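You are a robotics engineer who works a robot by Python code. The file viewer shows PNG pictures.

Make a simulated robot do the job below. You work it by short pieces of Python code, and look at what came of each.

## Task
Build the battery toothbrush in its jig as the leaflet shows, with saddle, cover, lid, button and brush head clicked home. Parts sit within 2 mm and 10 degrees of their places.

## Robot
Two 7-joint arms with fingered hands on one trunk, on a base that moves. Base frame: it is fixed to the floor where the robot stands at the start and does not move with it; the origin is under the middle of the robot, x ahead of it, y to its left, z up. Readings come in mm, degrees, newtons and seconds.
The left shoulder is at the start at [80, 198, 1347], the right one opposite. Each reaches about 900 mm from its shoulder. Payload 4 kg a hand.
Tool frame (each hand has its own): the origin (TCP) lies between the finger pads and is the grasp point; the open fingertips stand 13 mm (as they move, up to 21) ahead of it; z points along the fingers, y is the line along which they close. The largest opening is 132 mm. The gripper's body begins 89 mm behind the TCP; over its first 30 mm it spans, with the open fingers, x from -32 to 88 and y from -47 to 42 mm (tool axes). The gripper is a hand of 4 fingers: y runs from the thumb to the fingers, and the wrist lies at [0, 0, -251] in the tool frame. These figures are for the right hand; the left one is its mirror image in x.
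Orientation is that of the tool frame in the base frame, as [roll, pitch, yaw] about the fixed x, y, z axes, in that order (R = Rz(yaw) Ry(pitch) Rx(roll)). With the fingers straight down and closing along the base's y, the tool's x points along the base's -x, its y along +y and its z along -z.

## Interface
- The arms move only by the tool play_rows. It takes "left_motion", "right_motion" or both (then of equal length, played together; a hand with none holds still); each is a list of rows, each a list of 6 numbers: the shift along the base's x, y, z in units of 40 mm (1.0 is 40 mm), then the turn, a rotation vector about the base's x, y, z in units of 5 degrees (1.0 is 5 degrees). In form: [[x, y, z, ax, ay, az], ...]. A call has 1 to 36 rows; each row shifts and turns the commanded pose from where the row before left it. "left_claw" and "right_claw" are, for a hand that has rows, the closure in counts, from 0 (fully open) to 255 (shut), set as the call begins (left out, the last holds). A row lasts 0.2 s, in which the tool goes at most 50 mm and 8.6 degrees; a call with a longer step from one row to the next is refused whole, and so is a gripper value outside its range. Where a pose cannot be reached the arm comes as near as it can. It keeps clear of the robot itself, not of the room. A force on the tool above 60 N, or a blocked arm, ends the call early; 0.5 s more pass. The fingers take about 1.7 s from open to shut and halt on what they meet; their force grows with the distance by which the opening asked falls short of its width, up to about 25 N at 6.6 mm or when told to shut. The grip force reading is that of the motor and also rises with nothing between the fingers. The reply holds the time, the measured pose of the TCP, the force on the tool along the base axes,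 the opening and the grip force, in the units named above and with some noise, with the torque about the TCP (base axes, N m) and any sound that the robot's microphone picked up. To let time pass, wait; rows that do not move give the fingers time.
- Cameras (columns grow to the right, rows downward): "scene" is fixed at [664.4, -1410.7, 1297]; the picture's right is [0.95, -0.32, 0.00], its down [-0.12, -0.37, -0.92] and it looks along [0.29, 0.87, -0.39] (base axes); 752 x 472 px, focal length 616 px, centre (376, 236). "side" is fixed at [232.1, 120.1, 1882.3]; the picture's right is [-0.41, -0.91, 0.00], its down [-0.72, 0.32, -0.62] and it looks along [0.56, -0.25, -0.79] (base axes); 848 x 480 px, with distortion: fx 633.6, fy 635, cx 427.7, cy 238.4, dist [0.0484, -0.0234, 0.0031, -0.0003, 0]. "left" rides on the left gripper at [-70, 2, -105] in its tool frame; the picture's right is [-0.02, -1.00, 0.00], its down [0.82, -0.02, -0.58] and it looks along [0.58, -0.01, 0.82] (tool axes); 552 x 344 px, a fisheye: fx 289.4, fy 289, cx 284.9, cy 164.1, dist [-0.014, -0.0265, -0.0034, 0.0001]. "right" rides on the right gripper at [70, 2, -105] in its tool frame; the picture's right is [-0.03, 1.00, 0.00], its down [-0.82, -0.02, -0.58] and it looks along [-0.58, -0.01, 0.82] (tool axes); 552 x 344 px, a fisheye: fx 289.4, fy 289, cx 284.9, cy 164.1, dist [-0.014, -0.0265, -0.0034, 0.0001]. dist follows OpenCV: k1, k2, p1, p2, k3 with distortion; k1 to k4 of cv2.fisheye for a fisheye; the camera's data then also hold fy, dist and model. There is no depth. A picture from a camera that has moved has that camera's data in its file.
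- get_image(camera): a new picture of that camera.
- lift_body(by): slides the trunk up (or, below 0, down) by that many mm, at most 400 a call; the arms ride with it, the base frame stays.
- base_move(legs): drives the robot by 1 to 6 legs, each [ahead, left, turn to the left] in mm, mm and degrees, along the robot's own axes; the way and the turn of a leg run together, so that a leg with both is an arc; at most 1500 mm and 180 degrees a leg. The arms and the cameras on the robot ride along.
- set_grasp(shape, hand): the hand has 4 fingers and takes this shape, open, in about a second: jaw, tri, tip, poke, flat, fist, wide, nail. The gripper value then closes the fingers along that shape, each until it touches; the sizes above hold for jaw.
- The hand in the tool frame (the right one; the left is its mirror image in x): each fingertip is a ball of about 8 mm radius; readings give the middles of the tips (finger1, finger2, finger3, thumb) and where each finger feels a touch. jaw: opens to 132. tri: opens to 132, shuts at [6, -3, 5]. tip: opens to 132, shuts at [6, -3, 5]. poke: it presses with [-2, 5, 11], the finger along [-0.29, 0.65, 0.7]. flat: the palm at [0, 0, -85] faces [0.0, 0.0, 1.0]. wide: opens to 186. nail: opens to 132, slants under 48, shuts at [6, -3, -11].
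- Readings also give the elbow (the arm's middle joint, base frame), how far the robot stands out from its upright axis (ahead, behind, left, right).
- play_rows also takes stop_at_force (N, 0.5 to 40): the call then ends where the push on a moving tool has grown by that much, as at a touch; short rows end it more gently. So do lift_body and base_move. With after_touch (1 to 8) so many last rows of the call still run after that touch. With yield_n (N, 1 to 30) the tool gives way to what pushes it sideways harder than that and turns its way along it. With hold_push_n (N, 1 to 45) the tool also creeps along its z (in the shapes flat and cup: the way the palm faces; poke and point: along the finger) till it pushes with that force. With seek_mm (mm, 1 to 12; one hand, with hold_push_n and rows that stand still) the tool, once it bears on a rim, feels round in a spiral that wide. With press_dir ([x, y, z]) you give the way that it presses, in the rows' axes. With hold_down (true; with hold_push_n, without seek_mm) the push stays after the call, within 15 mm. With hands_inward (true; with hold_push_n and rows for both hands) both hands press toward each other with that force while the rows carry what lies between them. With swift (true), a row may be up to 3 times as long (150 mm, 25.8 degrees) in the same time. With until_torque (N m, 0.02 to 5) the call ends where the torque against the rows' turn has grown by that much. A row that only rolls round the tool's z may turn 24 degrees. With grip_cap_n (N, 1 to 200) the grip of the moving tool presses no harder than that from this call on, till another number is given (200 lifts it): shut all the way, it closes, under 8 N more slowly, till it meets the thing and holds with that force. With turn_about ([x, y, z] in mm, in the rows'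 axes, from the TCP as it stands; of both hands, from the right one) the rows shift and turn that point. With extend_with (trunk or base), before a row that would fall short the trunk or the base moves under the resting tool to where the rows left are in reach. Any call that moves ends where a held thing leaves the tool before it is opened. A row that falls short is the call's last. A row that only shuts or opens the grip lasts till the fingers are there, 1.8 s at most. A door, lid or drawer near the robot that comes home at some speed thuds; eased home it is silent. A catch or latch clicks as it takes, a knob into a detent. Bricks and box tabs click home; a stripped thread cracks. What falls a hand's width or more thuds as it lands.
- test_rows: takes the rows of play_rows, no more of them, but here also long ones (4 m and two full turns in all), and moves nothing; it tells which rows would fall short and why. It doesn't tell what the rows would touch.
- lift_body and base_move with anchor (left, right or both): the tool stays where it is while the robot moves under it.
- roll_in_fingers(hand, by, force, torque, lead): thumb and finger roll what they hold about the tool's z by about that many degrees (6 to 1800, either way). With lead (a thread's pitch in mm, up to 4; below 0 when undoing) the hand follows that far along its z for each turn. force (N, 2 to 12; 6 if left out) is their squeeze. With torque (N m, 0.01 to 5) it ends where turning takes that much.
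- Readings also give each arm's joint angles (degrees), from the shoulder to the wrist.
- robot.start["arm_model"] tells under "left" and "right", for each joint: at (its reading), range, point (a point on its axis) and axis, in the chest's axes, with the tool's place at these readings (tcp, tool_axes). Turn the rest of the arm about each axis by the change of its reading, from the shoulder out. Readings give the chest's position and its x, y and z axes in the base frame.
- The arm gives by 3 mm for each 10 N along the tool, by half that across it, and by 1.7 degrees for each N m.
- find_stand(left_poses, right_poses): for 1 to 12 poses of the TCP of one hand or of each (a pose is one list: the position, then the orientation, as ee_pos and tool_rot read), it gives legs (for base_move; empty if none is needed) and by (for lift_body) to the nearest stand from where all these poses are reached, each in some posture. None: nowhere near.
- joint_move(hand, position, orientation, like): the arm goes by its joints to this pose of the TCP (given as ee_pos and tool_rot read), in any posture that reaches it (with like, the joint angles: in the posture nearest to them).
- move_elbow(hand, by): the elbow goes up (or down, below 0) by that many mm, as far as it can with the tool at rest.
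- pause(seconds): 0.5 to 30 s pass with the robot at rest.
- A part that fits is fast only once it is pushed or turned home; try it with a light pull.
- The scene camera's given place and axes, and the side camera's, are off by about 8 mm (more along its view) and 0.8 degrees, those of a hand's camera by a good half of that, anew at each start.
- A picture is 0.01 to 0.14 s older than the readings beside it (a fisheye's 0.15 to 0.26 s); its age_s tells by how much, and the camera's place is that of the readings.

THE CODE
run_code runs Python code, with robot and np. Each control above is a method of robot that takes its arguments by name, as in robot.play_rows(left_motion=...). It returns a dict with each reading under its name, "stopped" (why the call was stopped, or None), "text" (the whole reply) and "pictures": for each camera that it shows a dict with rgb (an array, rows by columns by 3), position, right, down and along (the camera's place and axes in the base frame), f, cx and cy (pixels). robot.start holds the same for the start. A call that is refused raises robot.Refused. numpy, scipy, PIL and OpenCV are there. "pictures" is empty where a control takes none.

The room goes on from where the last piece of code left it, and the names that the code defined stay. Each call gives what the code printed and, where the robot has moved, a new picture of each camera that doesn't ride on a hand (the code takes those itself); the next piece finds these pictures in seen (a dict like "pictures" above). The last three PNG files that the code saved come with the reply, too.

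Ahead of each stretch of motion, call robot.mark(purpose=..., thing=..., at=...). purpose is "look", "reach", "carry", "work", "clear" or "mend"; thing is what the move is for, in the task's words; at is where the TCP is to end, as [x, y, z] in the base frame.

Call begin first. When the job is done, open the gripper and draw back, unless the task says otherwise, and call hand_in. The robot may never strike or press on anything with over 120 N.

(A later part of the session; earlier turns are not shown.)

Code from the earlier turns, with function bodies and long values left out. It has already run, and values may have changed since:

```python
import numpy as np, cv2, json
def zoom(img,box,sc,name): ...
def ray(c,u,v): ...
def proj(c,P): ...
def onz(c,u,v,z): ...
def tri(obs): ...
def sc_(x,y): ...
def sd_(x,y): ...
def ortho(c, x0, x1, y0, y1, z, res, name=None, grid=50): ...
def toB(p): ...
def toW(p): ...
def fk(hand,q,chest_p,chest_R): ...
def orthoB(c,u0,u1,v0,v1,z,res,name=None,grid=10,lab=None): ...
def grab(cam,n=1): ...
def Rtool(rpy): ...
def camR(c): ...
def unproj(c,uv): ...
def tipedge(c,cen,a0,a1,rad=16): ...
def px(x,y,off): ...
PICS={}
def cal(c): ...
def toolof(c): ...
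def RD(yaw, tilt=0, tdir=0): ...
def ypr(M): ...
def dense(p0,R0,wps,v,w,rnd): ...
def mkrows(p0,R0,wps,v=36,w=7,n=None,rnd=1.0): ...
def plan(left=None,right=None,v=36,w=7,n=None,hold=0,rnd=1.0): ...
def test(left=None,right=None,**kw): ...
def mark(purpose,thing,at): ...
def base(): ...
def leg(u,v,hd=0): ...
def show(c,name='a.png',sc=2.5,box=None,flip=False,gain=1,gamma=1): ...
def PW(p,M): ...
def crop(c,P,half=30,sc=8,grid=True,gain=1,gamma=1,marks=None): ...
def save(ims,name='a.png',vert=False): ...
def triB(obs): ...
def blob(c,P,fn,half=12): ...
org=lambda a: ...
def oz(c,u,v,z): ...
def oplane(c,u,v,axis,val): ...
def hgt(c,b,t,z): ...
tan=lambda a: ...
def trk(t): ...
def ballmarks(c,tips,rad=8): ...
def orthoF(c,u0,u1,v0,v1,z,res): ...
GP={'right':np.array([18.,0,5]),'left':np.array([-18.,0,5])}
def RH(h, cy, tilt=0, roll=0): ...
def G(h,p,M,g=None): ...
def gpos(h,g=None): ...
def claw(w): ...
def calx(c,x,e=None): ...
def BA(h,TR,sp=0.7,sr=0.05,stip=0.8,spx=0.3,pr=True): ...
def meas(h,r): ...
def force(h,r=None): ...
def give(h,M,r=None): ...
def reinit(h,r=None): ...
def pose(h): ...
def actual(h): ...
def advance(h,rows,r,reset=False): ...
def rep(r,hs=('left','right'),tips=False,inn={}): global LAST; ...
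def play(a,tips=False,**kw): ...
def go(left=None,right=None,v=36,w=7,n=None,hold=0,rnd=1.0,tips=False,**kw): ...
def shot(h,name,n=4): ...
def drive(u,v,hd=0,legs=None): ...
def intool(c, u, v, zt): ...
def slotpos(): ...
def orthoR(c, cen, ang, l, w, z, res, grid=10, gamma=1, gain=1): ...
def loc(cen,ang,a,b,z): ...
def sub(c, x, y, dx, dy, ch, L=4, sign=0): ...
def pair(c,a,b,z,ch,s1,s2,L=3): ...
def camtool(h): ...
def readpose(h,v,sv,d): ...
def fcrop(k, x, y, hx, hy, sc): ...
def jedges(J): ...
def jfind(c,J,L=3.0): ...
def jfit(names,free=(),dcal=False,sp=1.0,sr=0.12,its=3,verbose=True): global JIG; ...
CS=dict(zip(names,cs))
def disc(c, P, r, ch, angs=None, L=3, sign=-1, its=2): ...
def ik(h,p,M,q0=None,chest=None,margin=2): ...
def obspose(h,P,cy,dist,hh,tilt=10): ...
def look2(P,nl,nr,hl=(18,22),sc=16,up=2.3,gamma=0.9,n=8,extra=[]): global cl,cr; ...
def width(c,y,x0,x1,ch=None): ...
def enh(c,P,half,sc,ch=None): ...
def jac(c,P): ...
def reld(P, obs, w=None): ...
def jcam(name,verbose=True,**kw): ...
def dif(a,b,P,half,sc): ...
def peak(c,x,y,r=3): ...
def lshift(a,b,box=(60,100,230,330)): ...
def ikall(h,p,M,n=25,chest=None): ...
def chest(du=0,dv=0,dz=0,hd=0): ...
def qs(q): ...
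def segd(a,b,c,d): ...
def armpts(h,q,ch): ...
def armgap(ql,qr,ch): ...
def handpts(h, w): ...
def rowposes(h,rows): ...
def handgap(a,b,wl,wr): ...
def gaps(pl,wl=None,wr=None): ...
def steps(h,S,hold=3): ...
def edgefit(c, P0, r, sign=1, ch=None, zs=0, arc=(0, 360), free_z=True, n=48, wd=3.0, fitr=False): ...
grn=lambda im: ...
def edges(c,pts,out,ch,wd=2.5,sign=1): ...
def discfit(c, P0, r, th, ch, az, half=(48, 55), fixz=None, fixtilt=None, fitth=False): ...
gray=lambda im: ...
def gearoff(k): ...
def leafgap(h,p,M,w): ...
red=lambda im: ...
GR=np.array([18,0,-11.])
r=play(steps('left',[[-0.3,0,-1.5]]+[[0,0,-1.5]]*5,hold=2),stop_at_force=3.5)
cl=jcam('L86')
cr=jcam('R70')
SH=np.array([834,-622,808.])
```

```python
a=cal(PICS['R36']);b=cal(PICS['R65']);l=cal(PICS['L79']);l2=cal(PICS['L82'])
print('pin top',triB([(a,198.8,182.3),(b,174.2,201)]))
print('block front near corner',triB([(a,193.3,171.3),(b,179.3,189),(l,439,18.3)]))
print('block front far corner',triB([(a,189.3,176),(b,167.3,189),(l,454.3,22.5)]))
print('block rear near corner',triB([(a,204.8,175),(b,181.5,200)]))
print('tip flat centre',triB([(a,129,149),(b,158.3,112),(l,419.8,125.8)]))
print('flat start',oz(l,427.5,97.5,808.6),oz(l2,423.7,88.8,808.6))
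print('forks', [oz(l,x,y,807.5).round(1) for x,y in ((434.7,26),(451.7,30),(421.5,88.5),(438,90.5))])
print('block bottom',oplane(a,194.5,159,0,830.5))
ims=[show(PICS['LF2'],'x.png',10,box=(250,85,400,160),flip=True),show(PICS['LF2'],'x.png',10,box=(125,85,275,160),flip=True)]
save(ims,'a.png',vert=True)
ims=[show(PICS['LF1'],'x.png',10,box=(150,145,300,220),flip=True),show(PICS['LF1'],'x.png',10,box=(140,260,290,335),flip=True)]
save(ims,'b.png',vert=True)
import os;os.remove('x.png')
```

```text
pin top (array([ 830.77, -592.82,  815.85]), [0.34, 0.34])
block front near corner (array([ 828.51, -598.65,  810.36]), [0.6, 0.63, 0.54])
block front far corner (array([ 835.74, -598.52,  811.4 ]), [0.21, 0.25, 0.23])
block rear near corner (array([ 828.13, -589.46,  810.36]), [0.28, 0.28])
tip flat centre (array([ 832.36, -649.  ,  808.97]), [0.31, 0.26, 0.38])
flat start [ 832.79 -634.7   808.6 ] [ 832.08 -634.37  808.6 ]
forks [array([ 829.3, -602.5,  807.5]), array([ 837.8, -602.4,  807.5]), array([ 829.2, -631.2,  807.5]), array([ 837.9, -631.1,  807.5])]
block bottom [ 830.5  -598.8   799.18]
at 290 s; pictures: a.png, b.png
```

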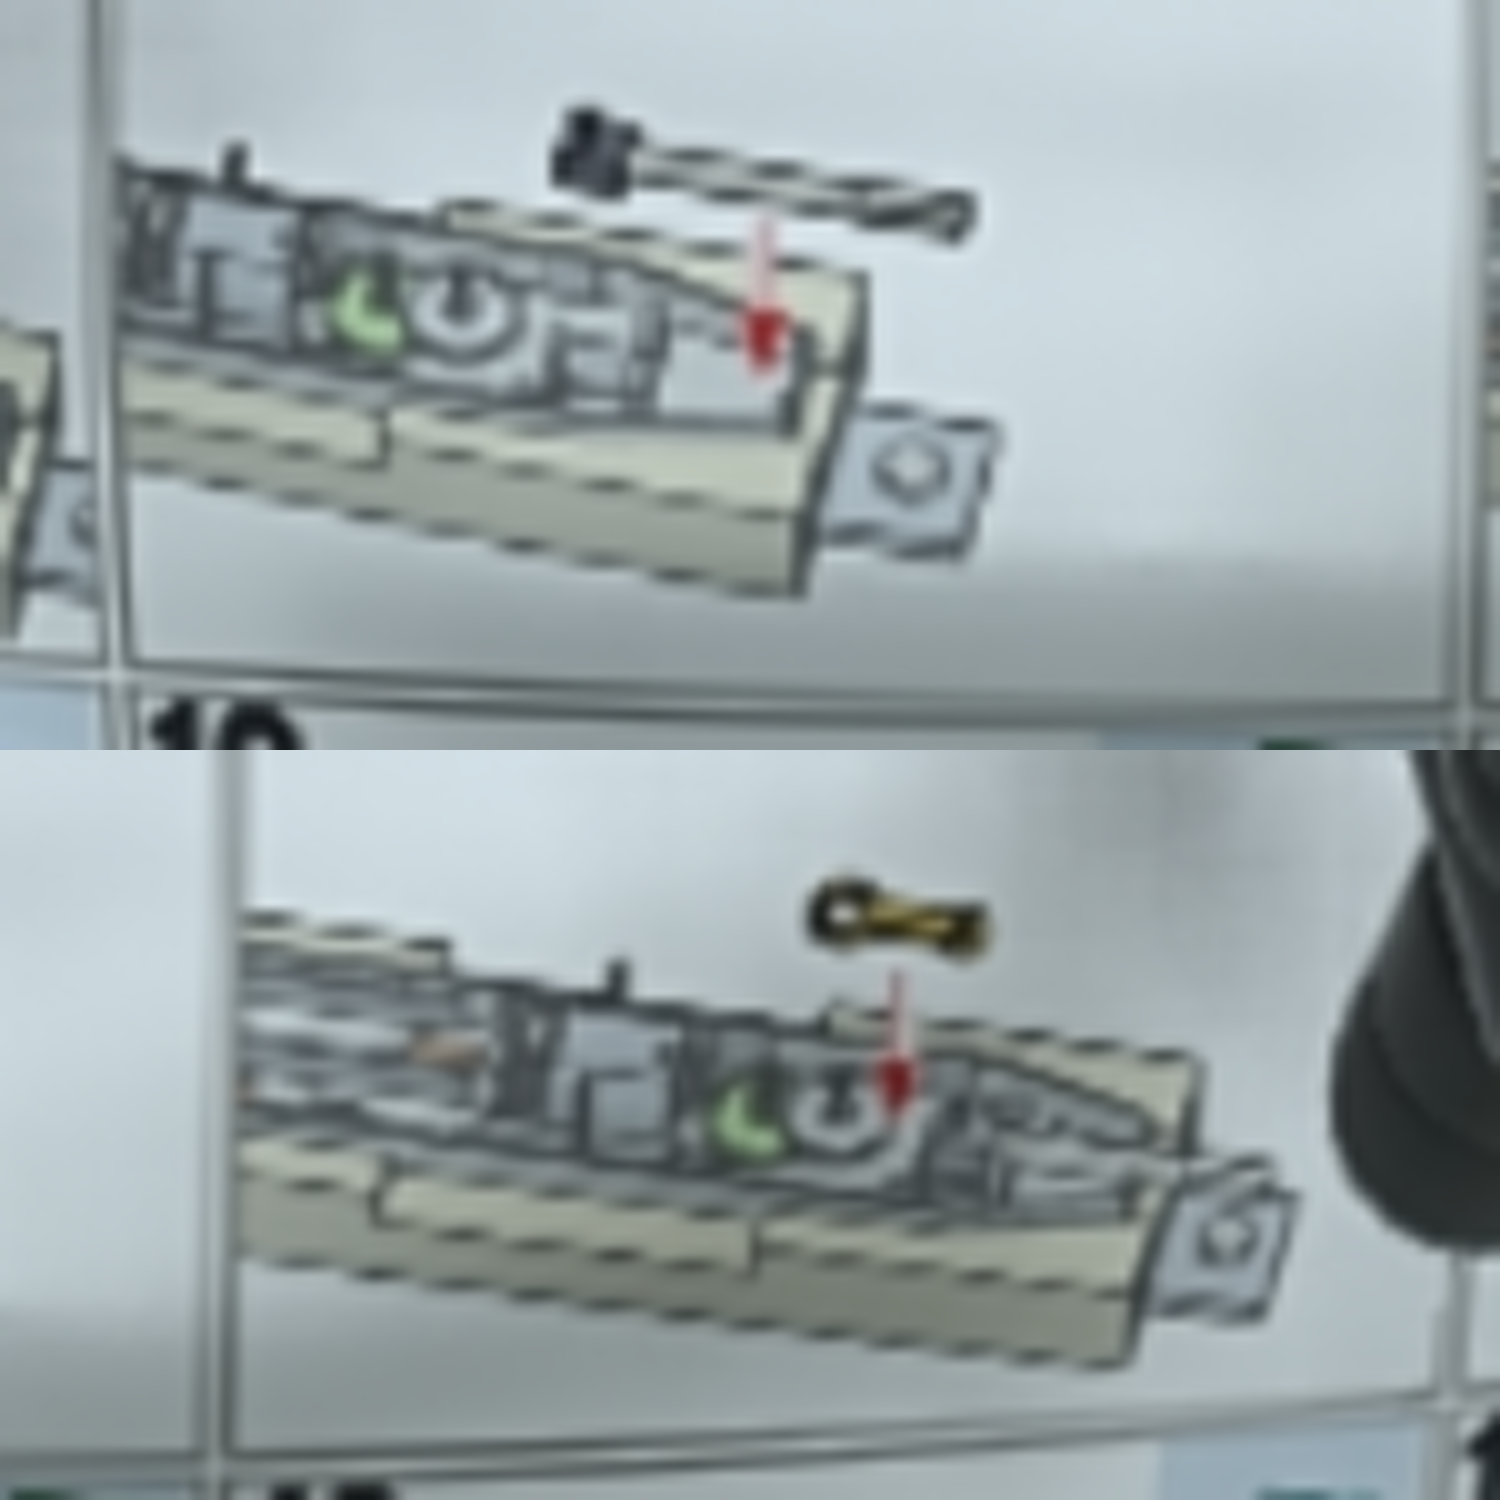

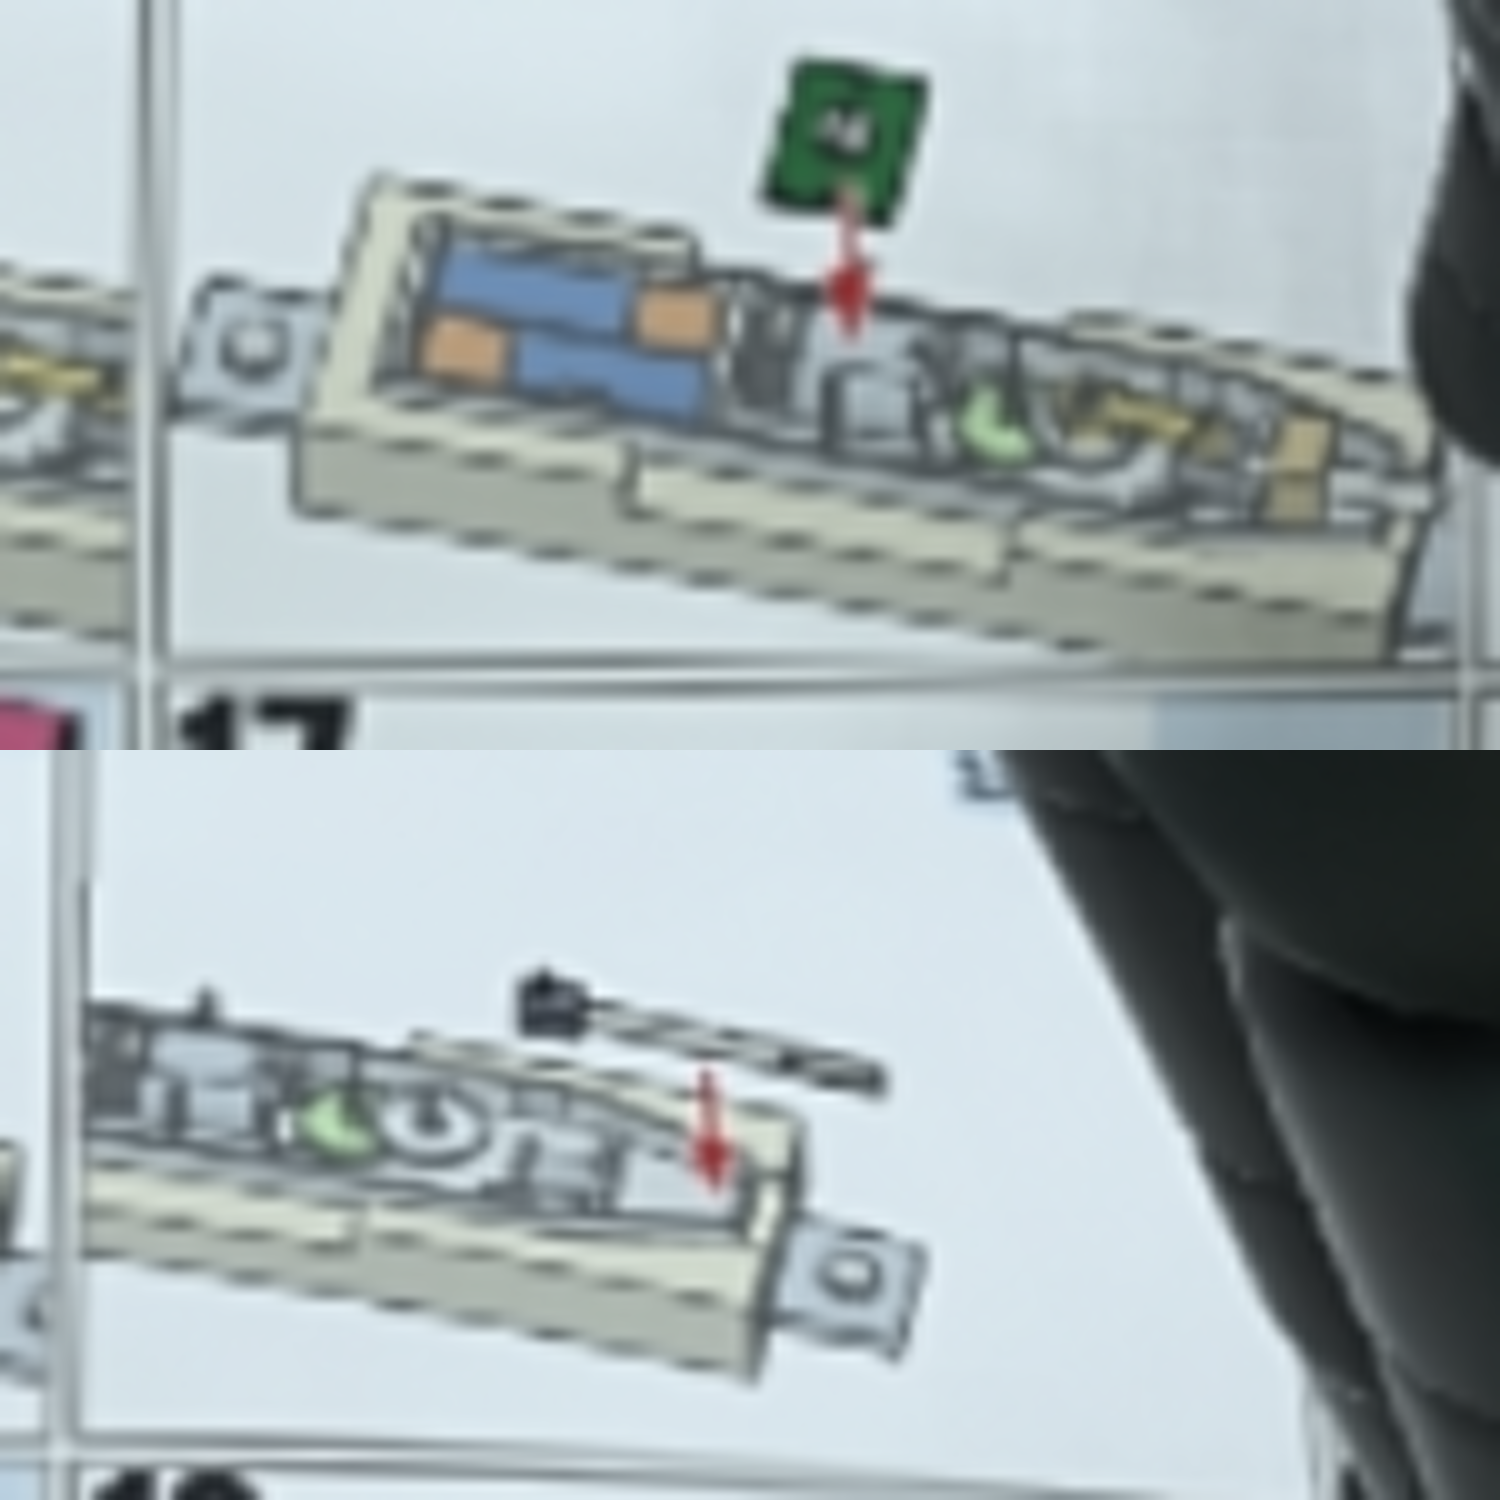

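```python
GP['right']=GR;Mm=RH('right',267.2,12);MG=np.array([765.0,-993.0,810.5])
LN=np.array([-18,-0.7,-3.1]);GP['left']=LN
Msh=RH('left',90,0);SG=np.array([832.5,-611.3,806.7])
p,M=pose('left')
L=[(p+[0,0,8],M),(p+[0,8,34],M),G('left',[815,-670,862],Msh),G('left',SG+[0,0,35],Msh),G('left',SG+[0,0,17],Msh)]
Rr=[G('right',MG+[0,0,45],Mm),G('right',MG+[0,0,14],Mm),G('right',MG,Mm)]
pl=plan(L,v=32,hold=4);pl['left_motion']=[[0.]*6]*1+pl['left_motion'];n=len(pl['left_motion'])
pr_=plan(None,Rr,v=15)['right_motion'];pl['right_motion']=pr_+[[0.]*6]*(n-len(pr_))
tx=robot.test_rows(**pl)['text'];print(n,len(pr_),tx[:100],gaps(pl,20,33))
if tx.startswith('every') and len(pr_)<n-2:
    mark('reach','motor',Rr[-1][0]);r=play(pl,left_claw=claw(19),right_claw=claw(28))
    cl=shot('left','L87',8);cr=shot('right','R71',8)
    mk=[([[764.2,-1011.6,813.7],[765.4,-987,813.7]],(255,0,0))]
    save([crop(cl,SG,(50,60),7,marks=[([SG+[0,0,0.8],[830.8,-593,815.9]],(255,0,0))]),crop(cr,MG,(55,60),7,marks=mk)],'a.png');show(cr,'b.png',2)
```

```text
16 11 every row is in reach
left fingertips at the last pose, as now bent (base frame): [[927.0, -428.0, 8 [18, 29, 50, 78, 114, 152, 186, 218, 248, 276, 287, 290, 290, 290, 290, 290]
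t 293.8 stopped None []
  left G [ 832.54 -611.2   822.59] ypr [-90.1   0.1  -0.1] inn [0.0, 0.1, -1.6] F [ 0.1  0.3 -0.3] T [ 0.03  0.   -0.02] w 19.0 g 0.0 q [ -8 -16  53  73 126 140 -46] touch None
  right G [ 764.78 -993.03  810.61] ypr [-92.8   0.6  12.1] inn [-0.4, -0.0, 0.3] F [-0.1 -0.3 -0. ] T [-0.01  0.01  0.  ] w 27.9 g 0.0 q [ 11 -34  58  81 142 136 -55] touch None
crop origin 235 57 scale 7
crop origin 220 78 scale 7
at 294 s; pictures: scene, side, a.png, b.png
```

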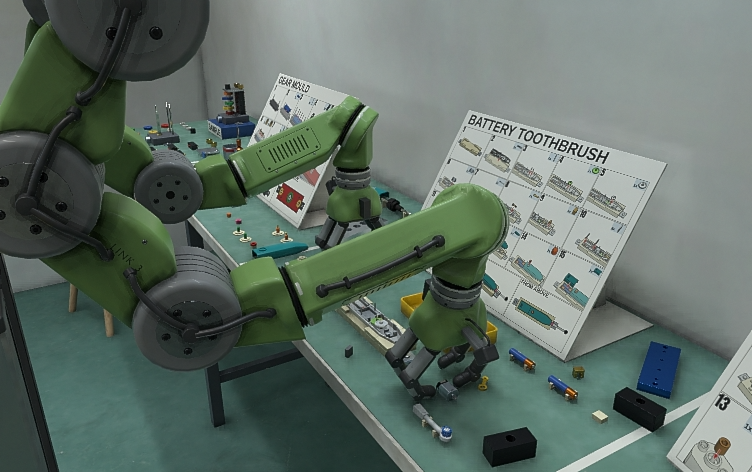

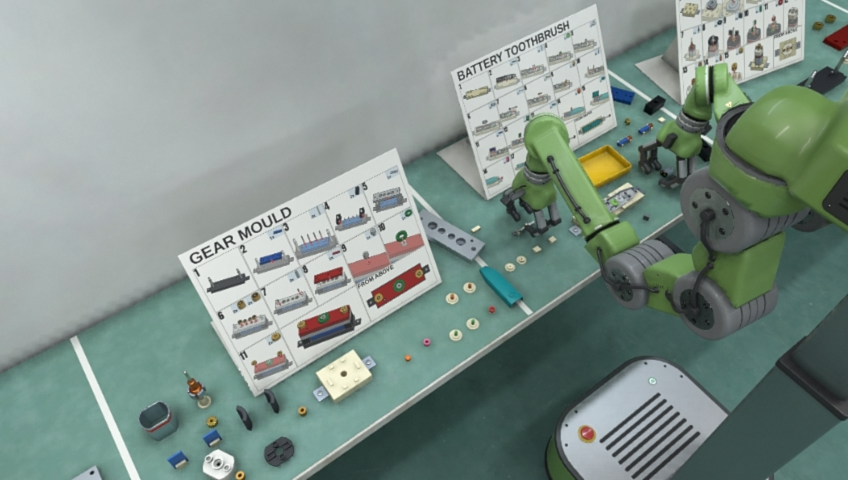

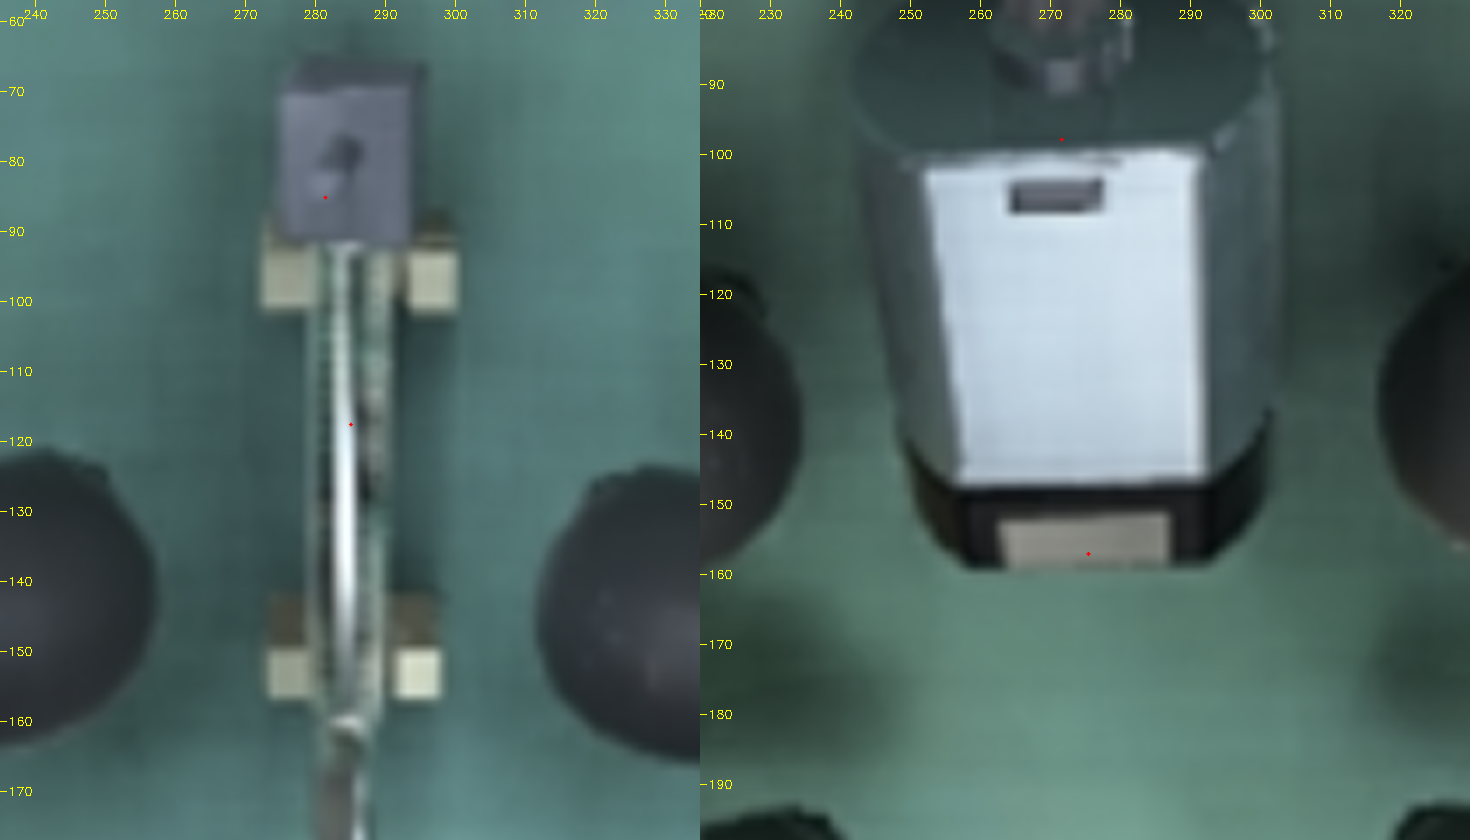

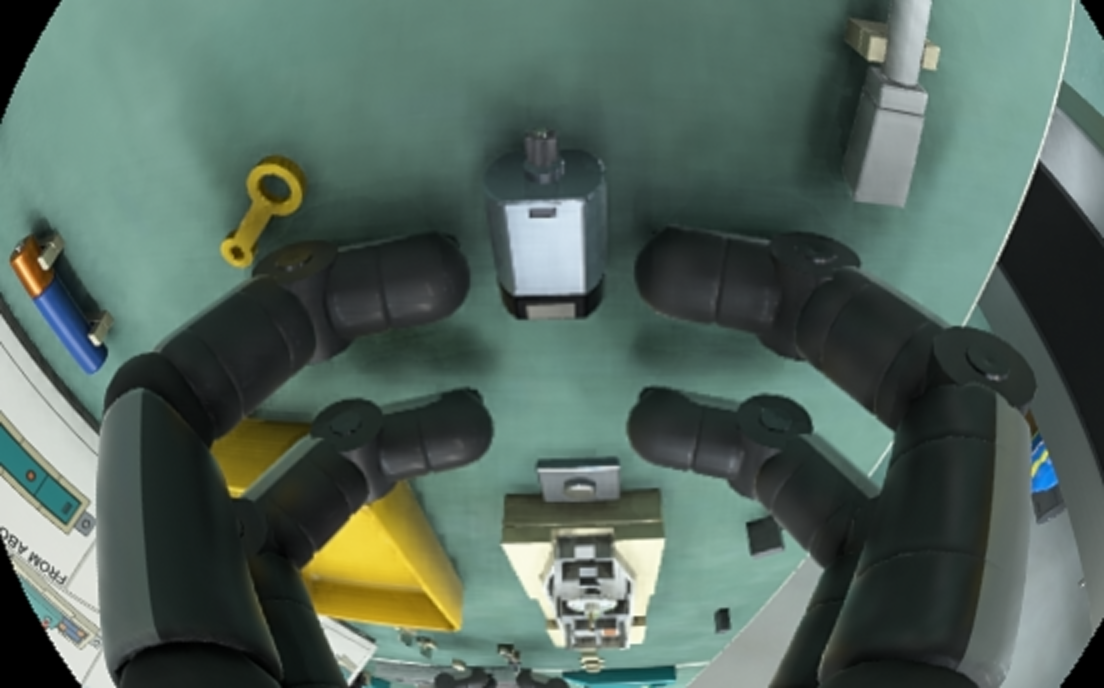

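```python
import inspect
c=shot('right','R72',6); cl=shot('left','L88',4)
print(actual('right'),gpos('right'),gpos('left'))
save([cv2.resize(c['rgb'],None,fx=2.4,fy=2.4,interpolation=cv2.INTER_CUBIC)],'a.png')
save([cv2.resize(cl['rgb'],None,fx=2.4,fy=2.4,interpolation=cv2.INTER_CUBIC)],'b.png')
s=grab('side',4); save([cv2.resize(s['rgb'],None,fx=1.6,fy=1.6,interpolation=cv2.INTER_CUBIC)],'c.png')
print(list(PICS.keys())[-30:])
```

```text
(array([ 765.75, -973.14,  803.64]), array([[-0.05, -1.  ,  0.01],
       [-0.98,  0.05,  0.21],
       [-0.21, -0.  , -0.98]])) [ 764.78 -993.03  810.61] [ 832.54 -611.2   822.59]
['L75', 'R57', 'R58', 'R59', 'R60', 'R61', 'R62', 'R63', 'L76', 'R64', 'L77', 'R65', 'L78', 'L79', 'R66', 'L80', 'L81', 'L82', 'L83', 'R67', 'L84', 'R68', 'L85', 'R69', 'L86', 'R70', 'L87', 'R71', 'R72', 'L88']
at 294 s; pictures: a.png, b.png, c.png
```

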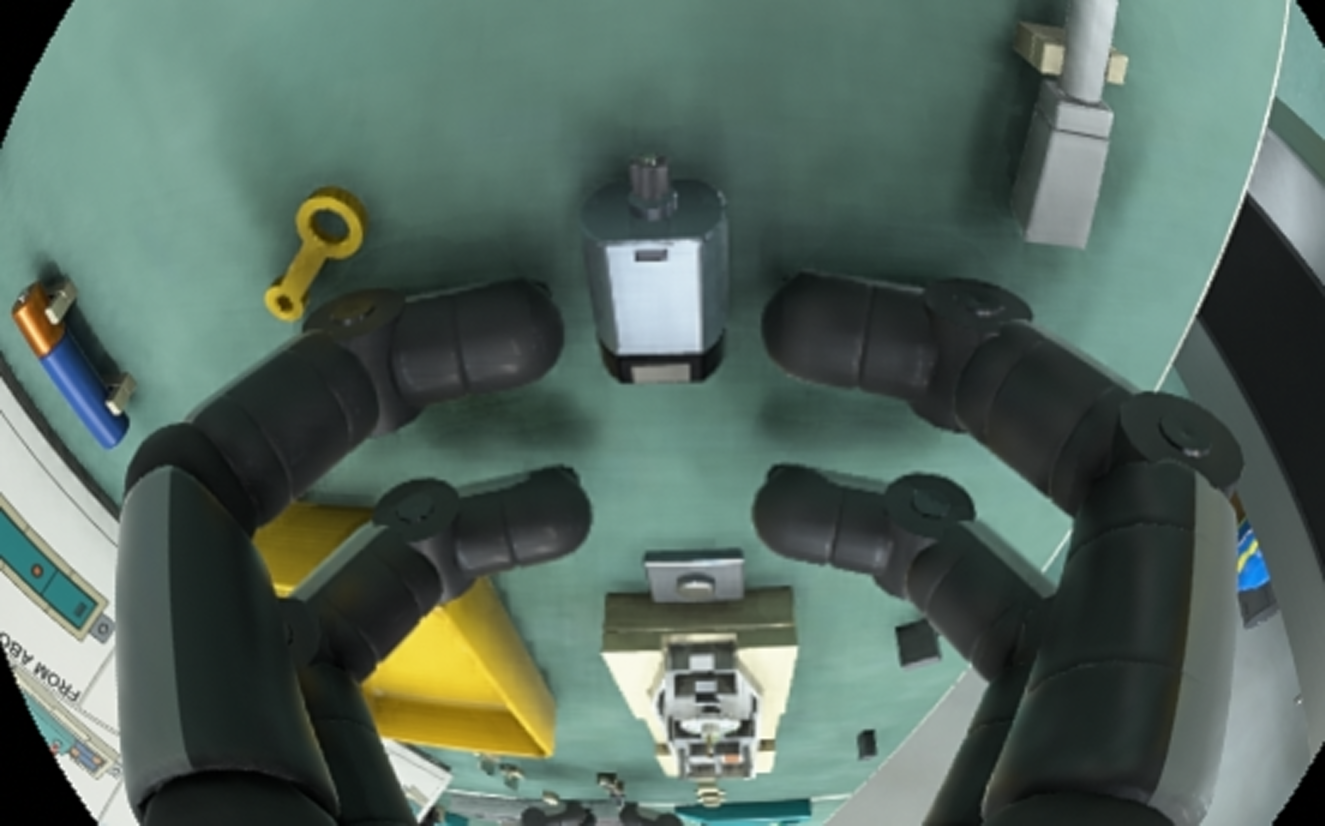

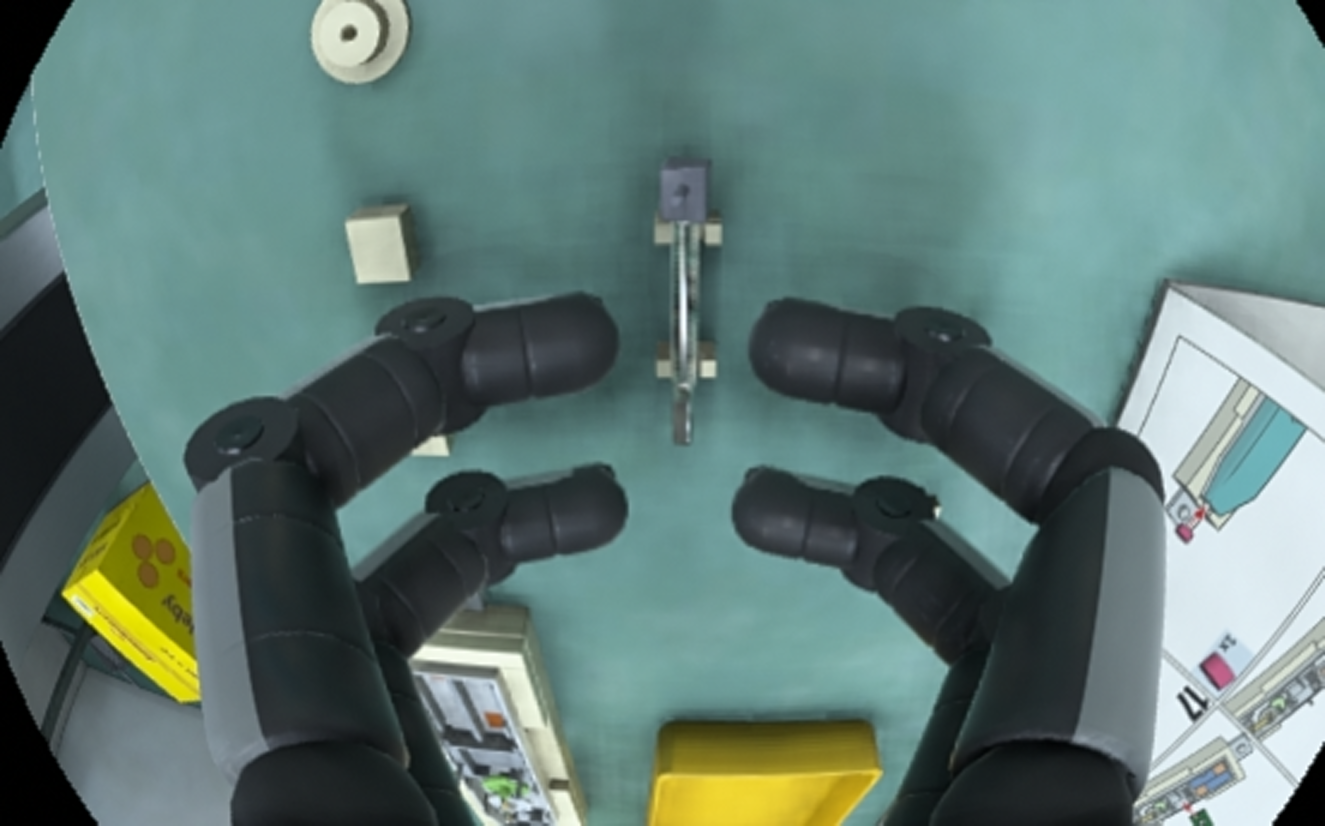

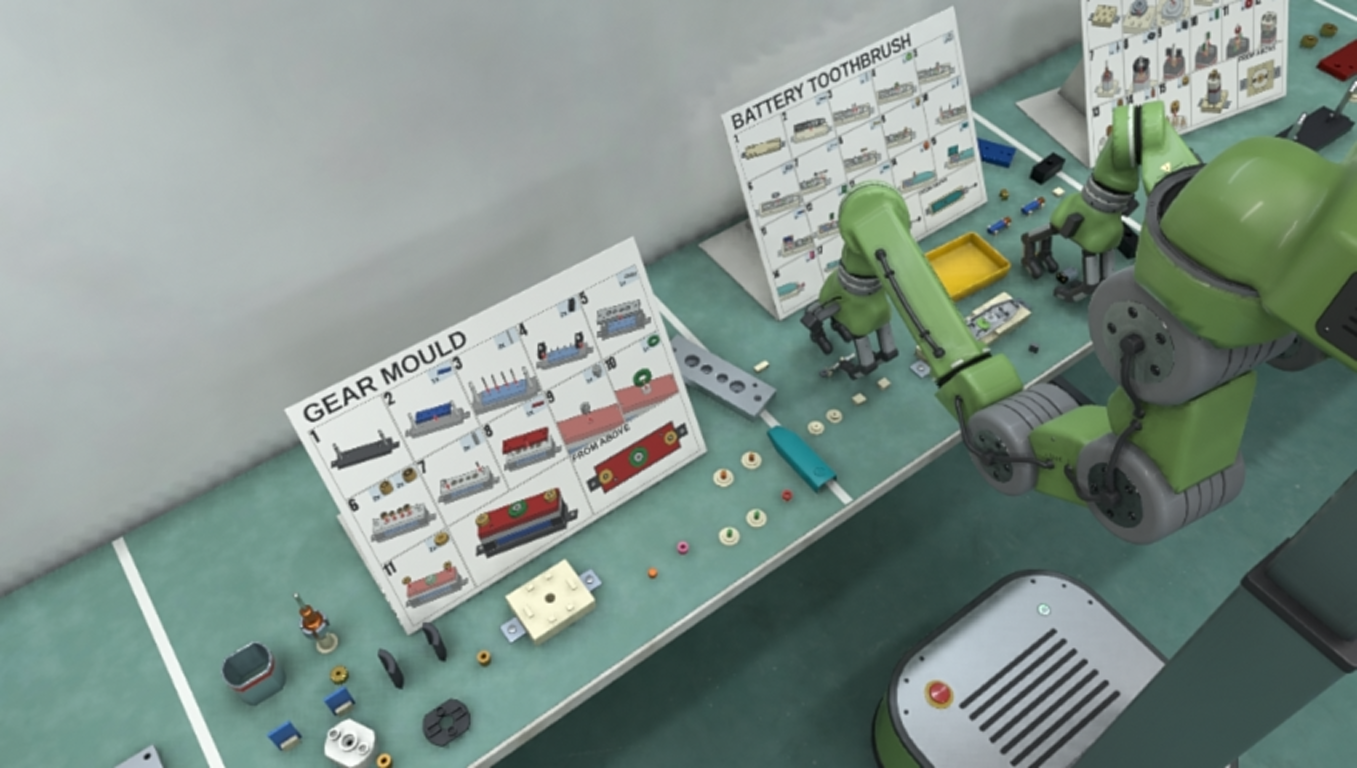

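```python
for k,n in (('LF1','a.png'),('RF1','b.png'),('RF2','c.png')):
    c=PICS[k]; print(k,c['rgb'].shape)
    save([cv2.resize(c['rgb'],None,fx=2.8,fy=2.8,interpolation=cv2.INTER_CUBIC)],n)
print(list(CS.keys()))
print(list(PICS.keys()))
```

```text
LF1 (344, 552, 3)
RF1 (344, 552, 3)
RF2 (344, 552, 3)
['R13', 'R14', 'R15', 'R16', 'R17', 'R18', 'L10', 'L11', 'L12', 'L13', 'L23', 'R19', 'L24', 'R20', 'L25', 'R21', 'L26', 'R22', 'L27', 'R23', 'L28', 'R24', 'L29', 'R25', 'L33', 'R26', 'L34', 'R27', 'L35', 'R28', 'L36', 'R29', 'L37', 'R30', 'L38', 'R31', 'L39', 'R32', 'L40', 'R33', 'L41', 'R34', 'L42', 'R35', 'L50', 'R41', 'L51', 'R42', 'L52', 'R43', 'L53', 'R44', 'L54', 'R45', 'L55', 'R46', 'R47', 'L60', 'R48', 'L61', 'R49', 'L62', 'R50', 'L63', 'R51', 'L64', 'R52', 'L65', 'R53', 'R54', 'L72', 'L73', 'L74', 'L75', 'R57', 'R58', 'R59', 'R60', 'R61', 'R62', 'R63', 'R66', 'L83', 'R67', 'L84', 'R68', 'L85', 'R69', 'L86', 'R70']
['R0', 'L0', 'L1', 'R1', 'L2', 'R2', 'R3', 'R3b', 'R4', 'R5', 'R6', 'R7', 'R8', 'R9', 'R10', 'R11', 'L3', 'L4', 'L5', 'L6', 'L7', 'L8', 'R12', 'R13', 'R14', 'L9', 'L10', 'R15', 'L11', 'R16', 'L12', 'R17', 'LF1', 'RF1', 'LF2', 'RF2', 'L13', 'R18', 'L14', 'L15', 'L16', 'L17', 'L18', 'L19', 'L20', 'L21', 'L22', 'L23', 'R19', 'L24', 'R20', 'L25', 'R21', 'L26', 'R22', 'L27', 'R23', 'L28', 'R24', 'L29', 'L30', 'R25', 'L31', 'L32', 'L33', 'R26', 'L34', 'R27', 'L35', 'R28', 'L36', 'R29', 'L37', 'R30', 'L38', 'R31', 'L39', 'R32', 'L40', 'R33', 'L41', 'R34', 'L42', 'R35', 'L43', 'R36', 'L44', 'R37', 'L45', 'R38', 'L46', 'R39', 'L47', 'L48', 'L49', 'R40', 'L50', 'R41', 'L51', 'R42', 'L52', 'R43', 'L53', 'R44', 'L54', 'R45', 'L55', 'R46', 'L56', 'R47', 'L57', 'L58', 'L59', 'L60', 'R48', 'L61', 'R49', 'L62', 'R50', 'L63', 'R51', 'L64', 'R52', 'L65', 'R53', 'R54',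 'L66', 'L67', 'L68', 'L69', 'L70', 'L71', 'L72', 'R55', 'L73', 'L74', 'R56', 'L75', 'R57', 'R58', 'R59', 'R60', 'R61', 'R62', 'R63', 'L76', 'R64', 'L77', 'R65', 'L78', 'L79', 'R66', 'L80', 'L81', 'L82', 'L83', 'R67', 'L84', 'R68', 'L85', 'R69', 'L86', 'R70', 'L87', 'R71', 'R72', 'L88']
at 294 s; pictures: a.png, b.png, c.png
```

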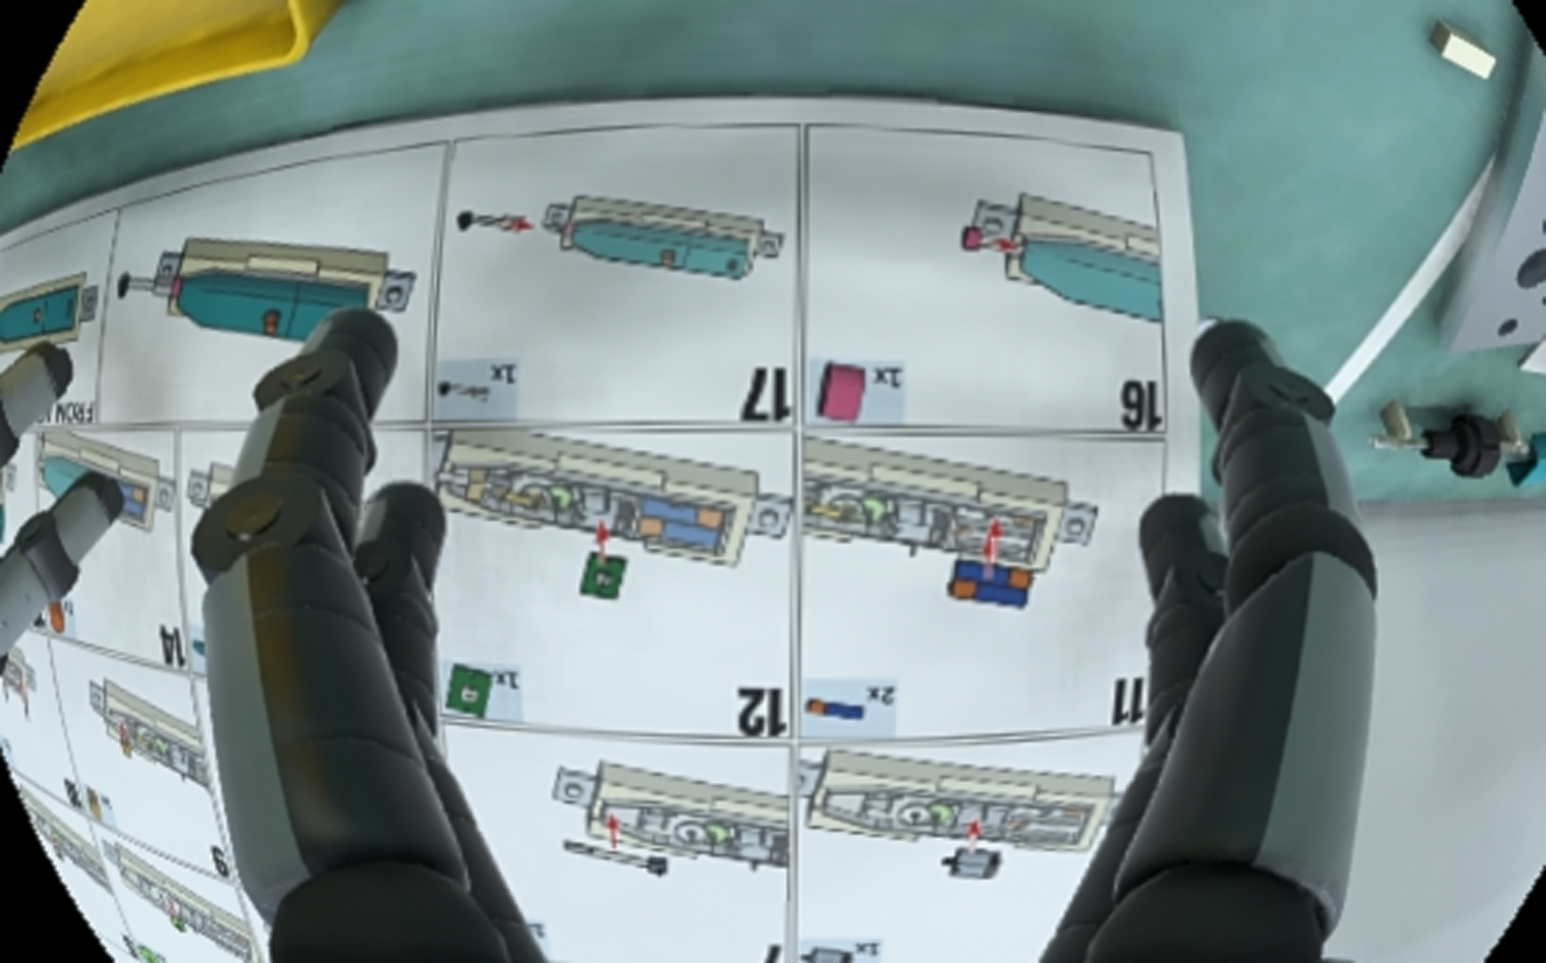

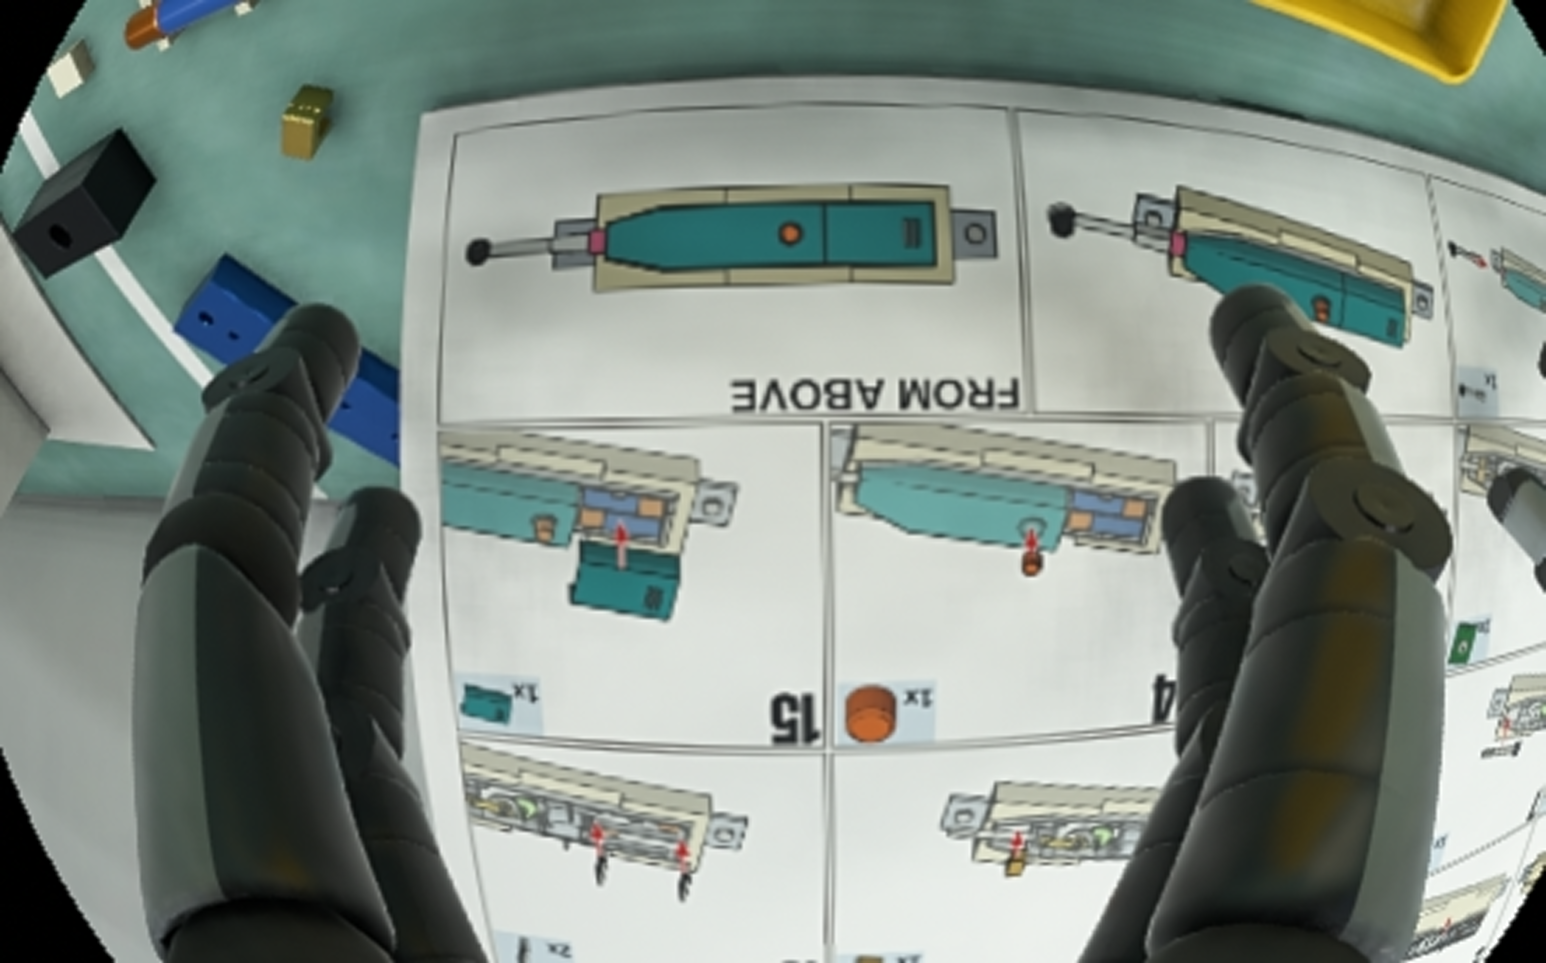

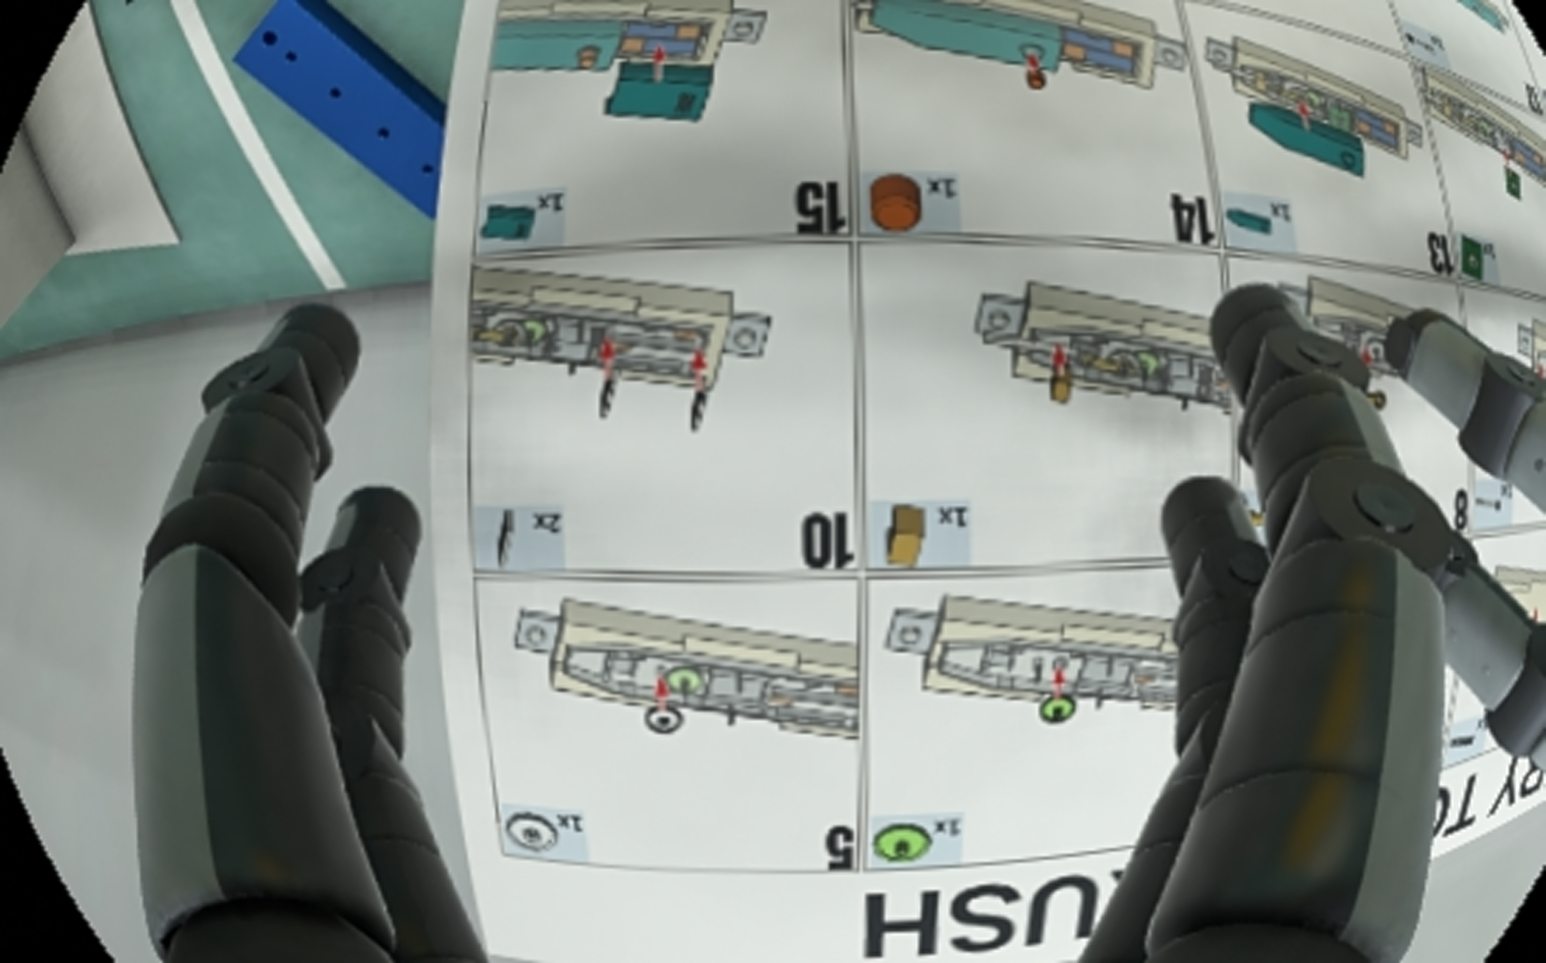

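```python
for k in ['L86','R70','L85','R69','R57','R58','R59','R60','R61','R62','R63','L72','L73','L74','L75','R54','R66']:
    c=CS[k]; print(k,toB(c['position']).round(0))
ims=[]
for k in ['L86','R70']:
    ims.append(crop(CS[k],(764.6,-810,820),(70,60),6))
save(ims,'a.png')
```

```text
L86 [ 763. -775.  920.]
R70 [  765. -1014.   985.]
L85 [ 764. -775.  928.]
R69 [  765. -1014.   985.]
R57 [  758. -1059.   906.]
R58 [ 821. -895.  920.]
R59 [ 820. -895.  909.]
R60 [ 821. -897.  906.]
R61 [ 825. -889.  902.]
R62 [ 826. -888.  903.]
R63 [ 822. -888.  916.]
L72 [ 767. -766.  930.]
L73 [ 768. -764.  922.]
L74 [ 769. -768.  914.]
L75 [ 768. -781.  938.]
R54 [ 643. -935.  916.]
R66 [  765. -1014.   984.]
crop origin 218 8 scale 6
crop origin 219 111 scale 6
at 294 s; pictures: a.png
```

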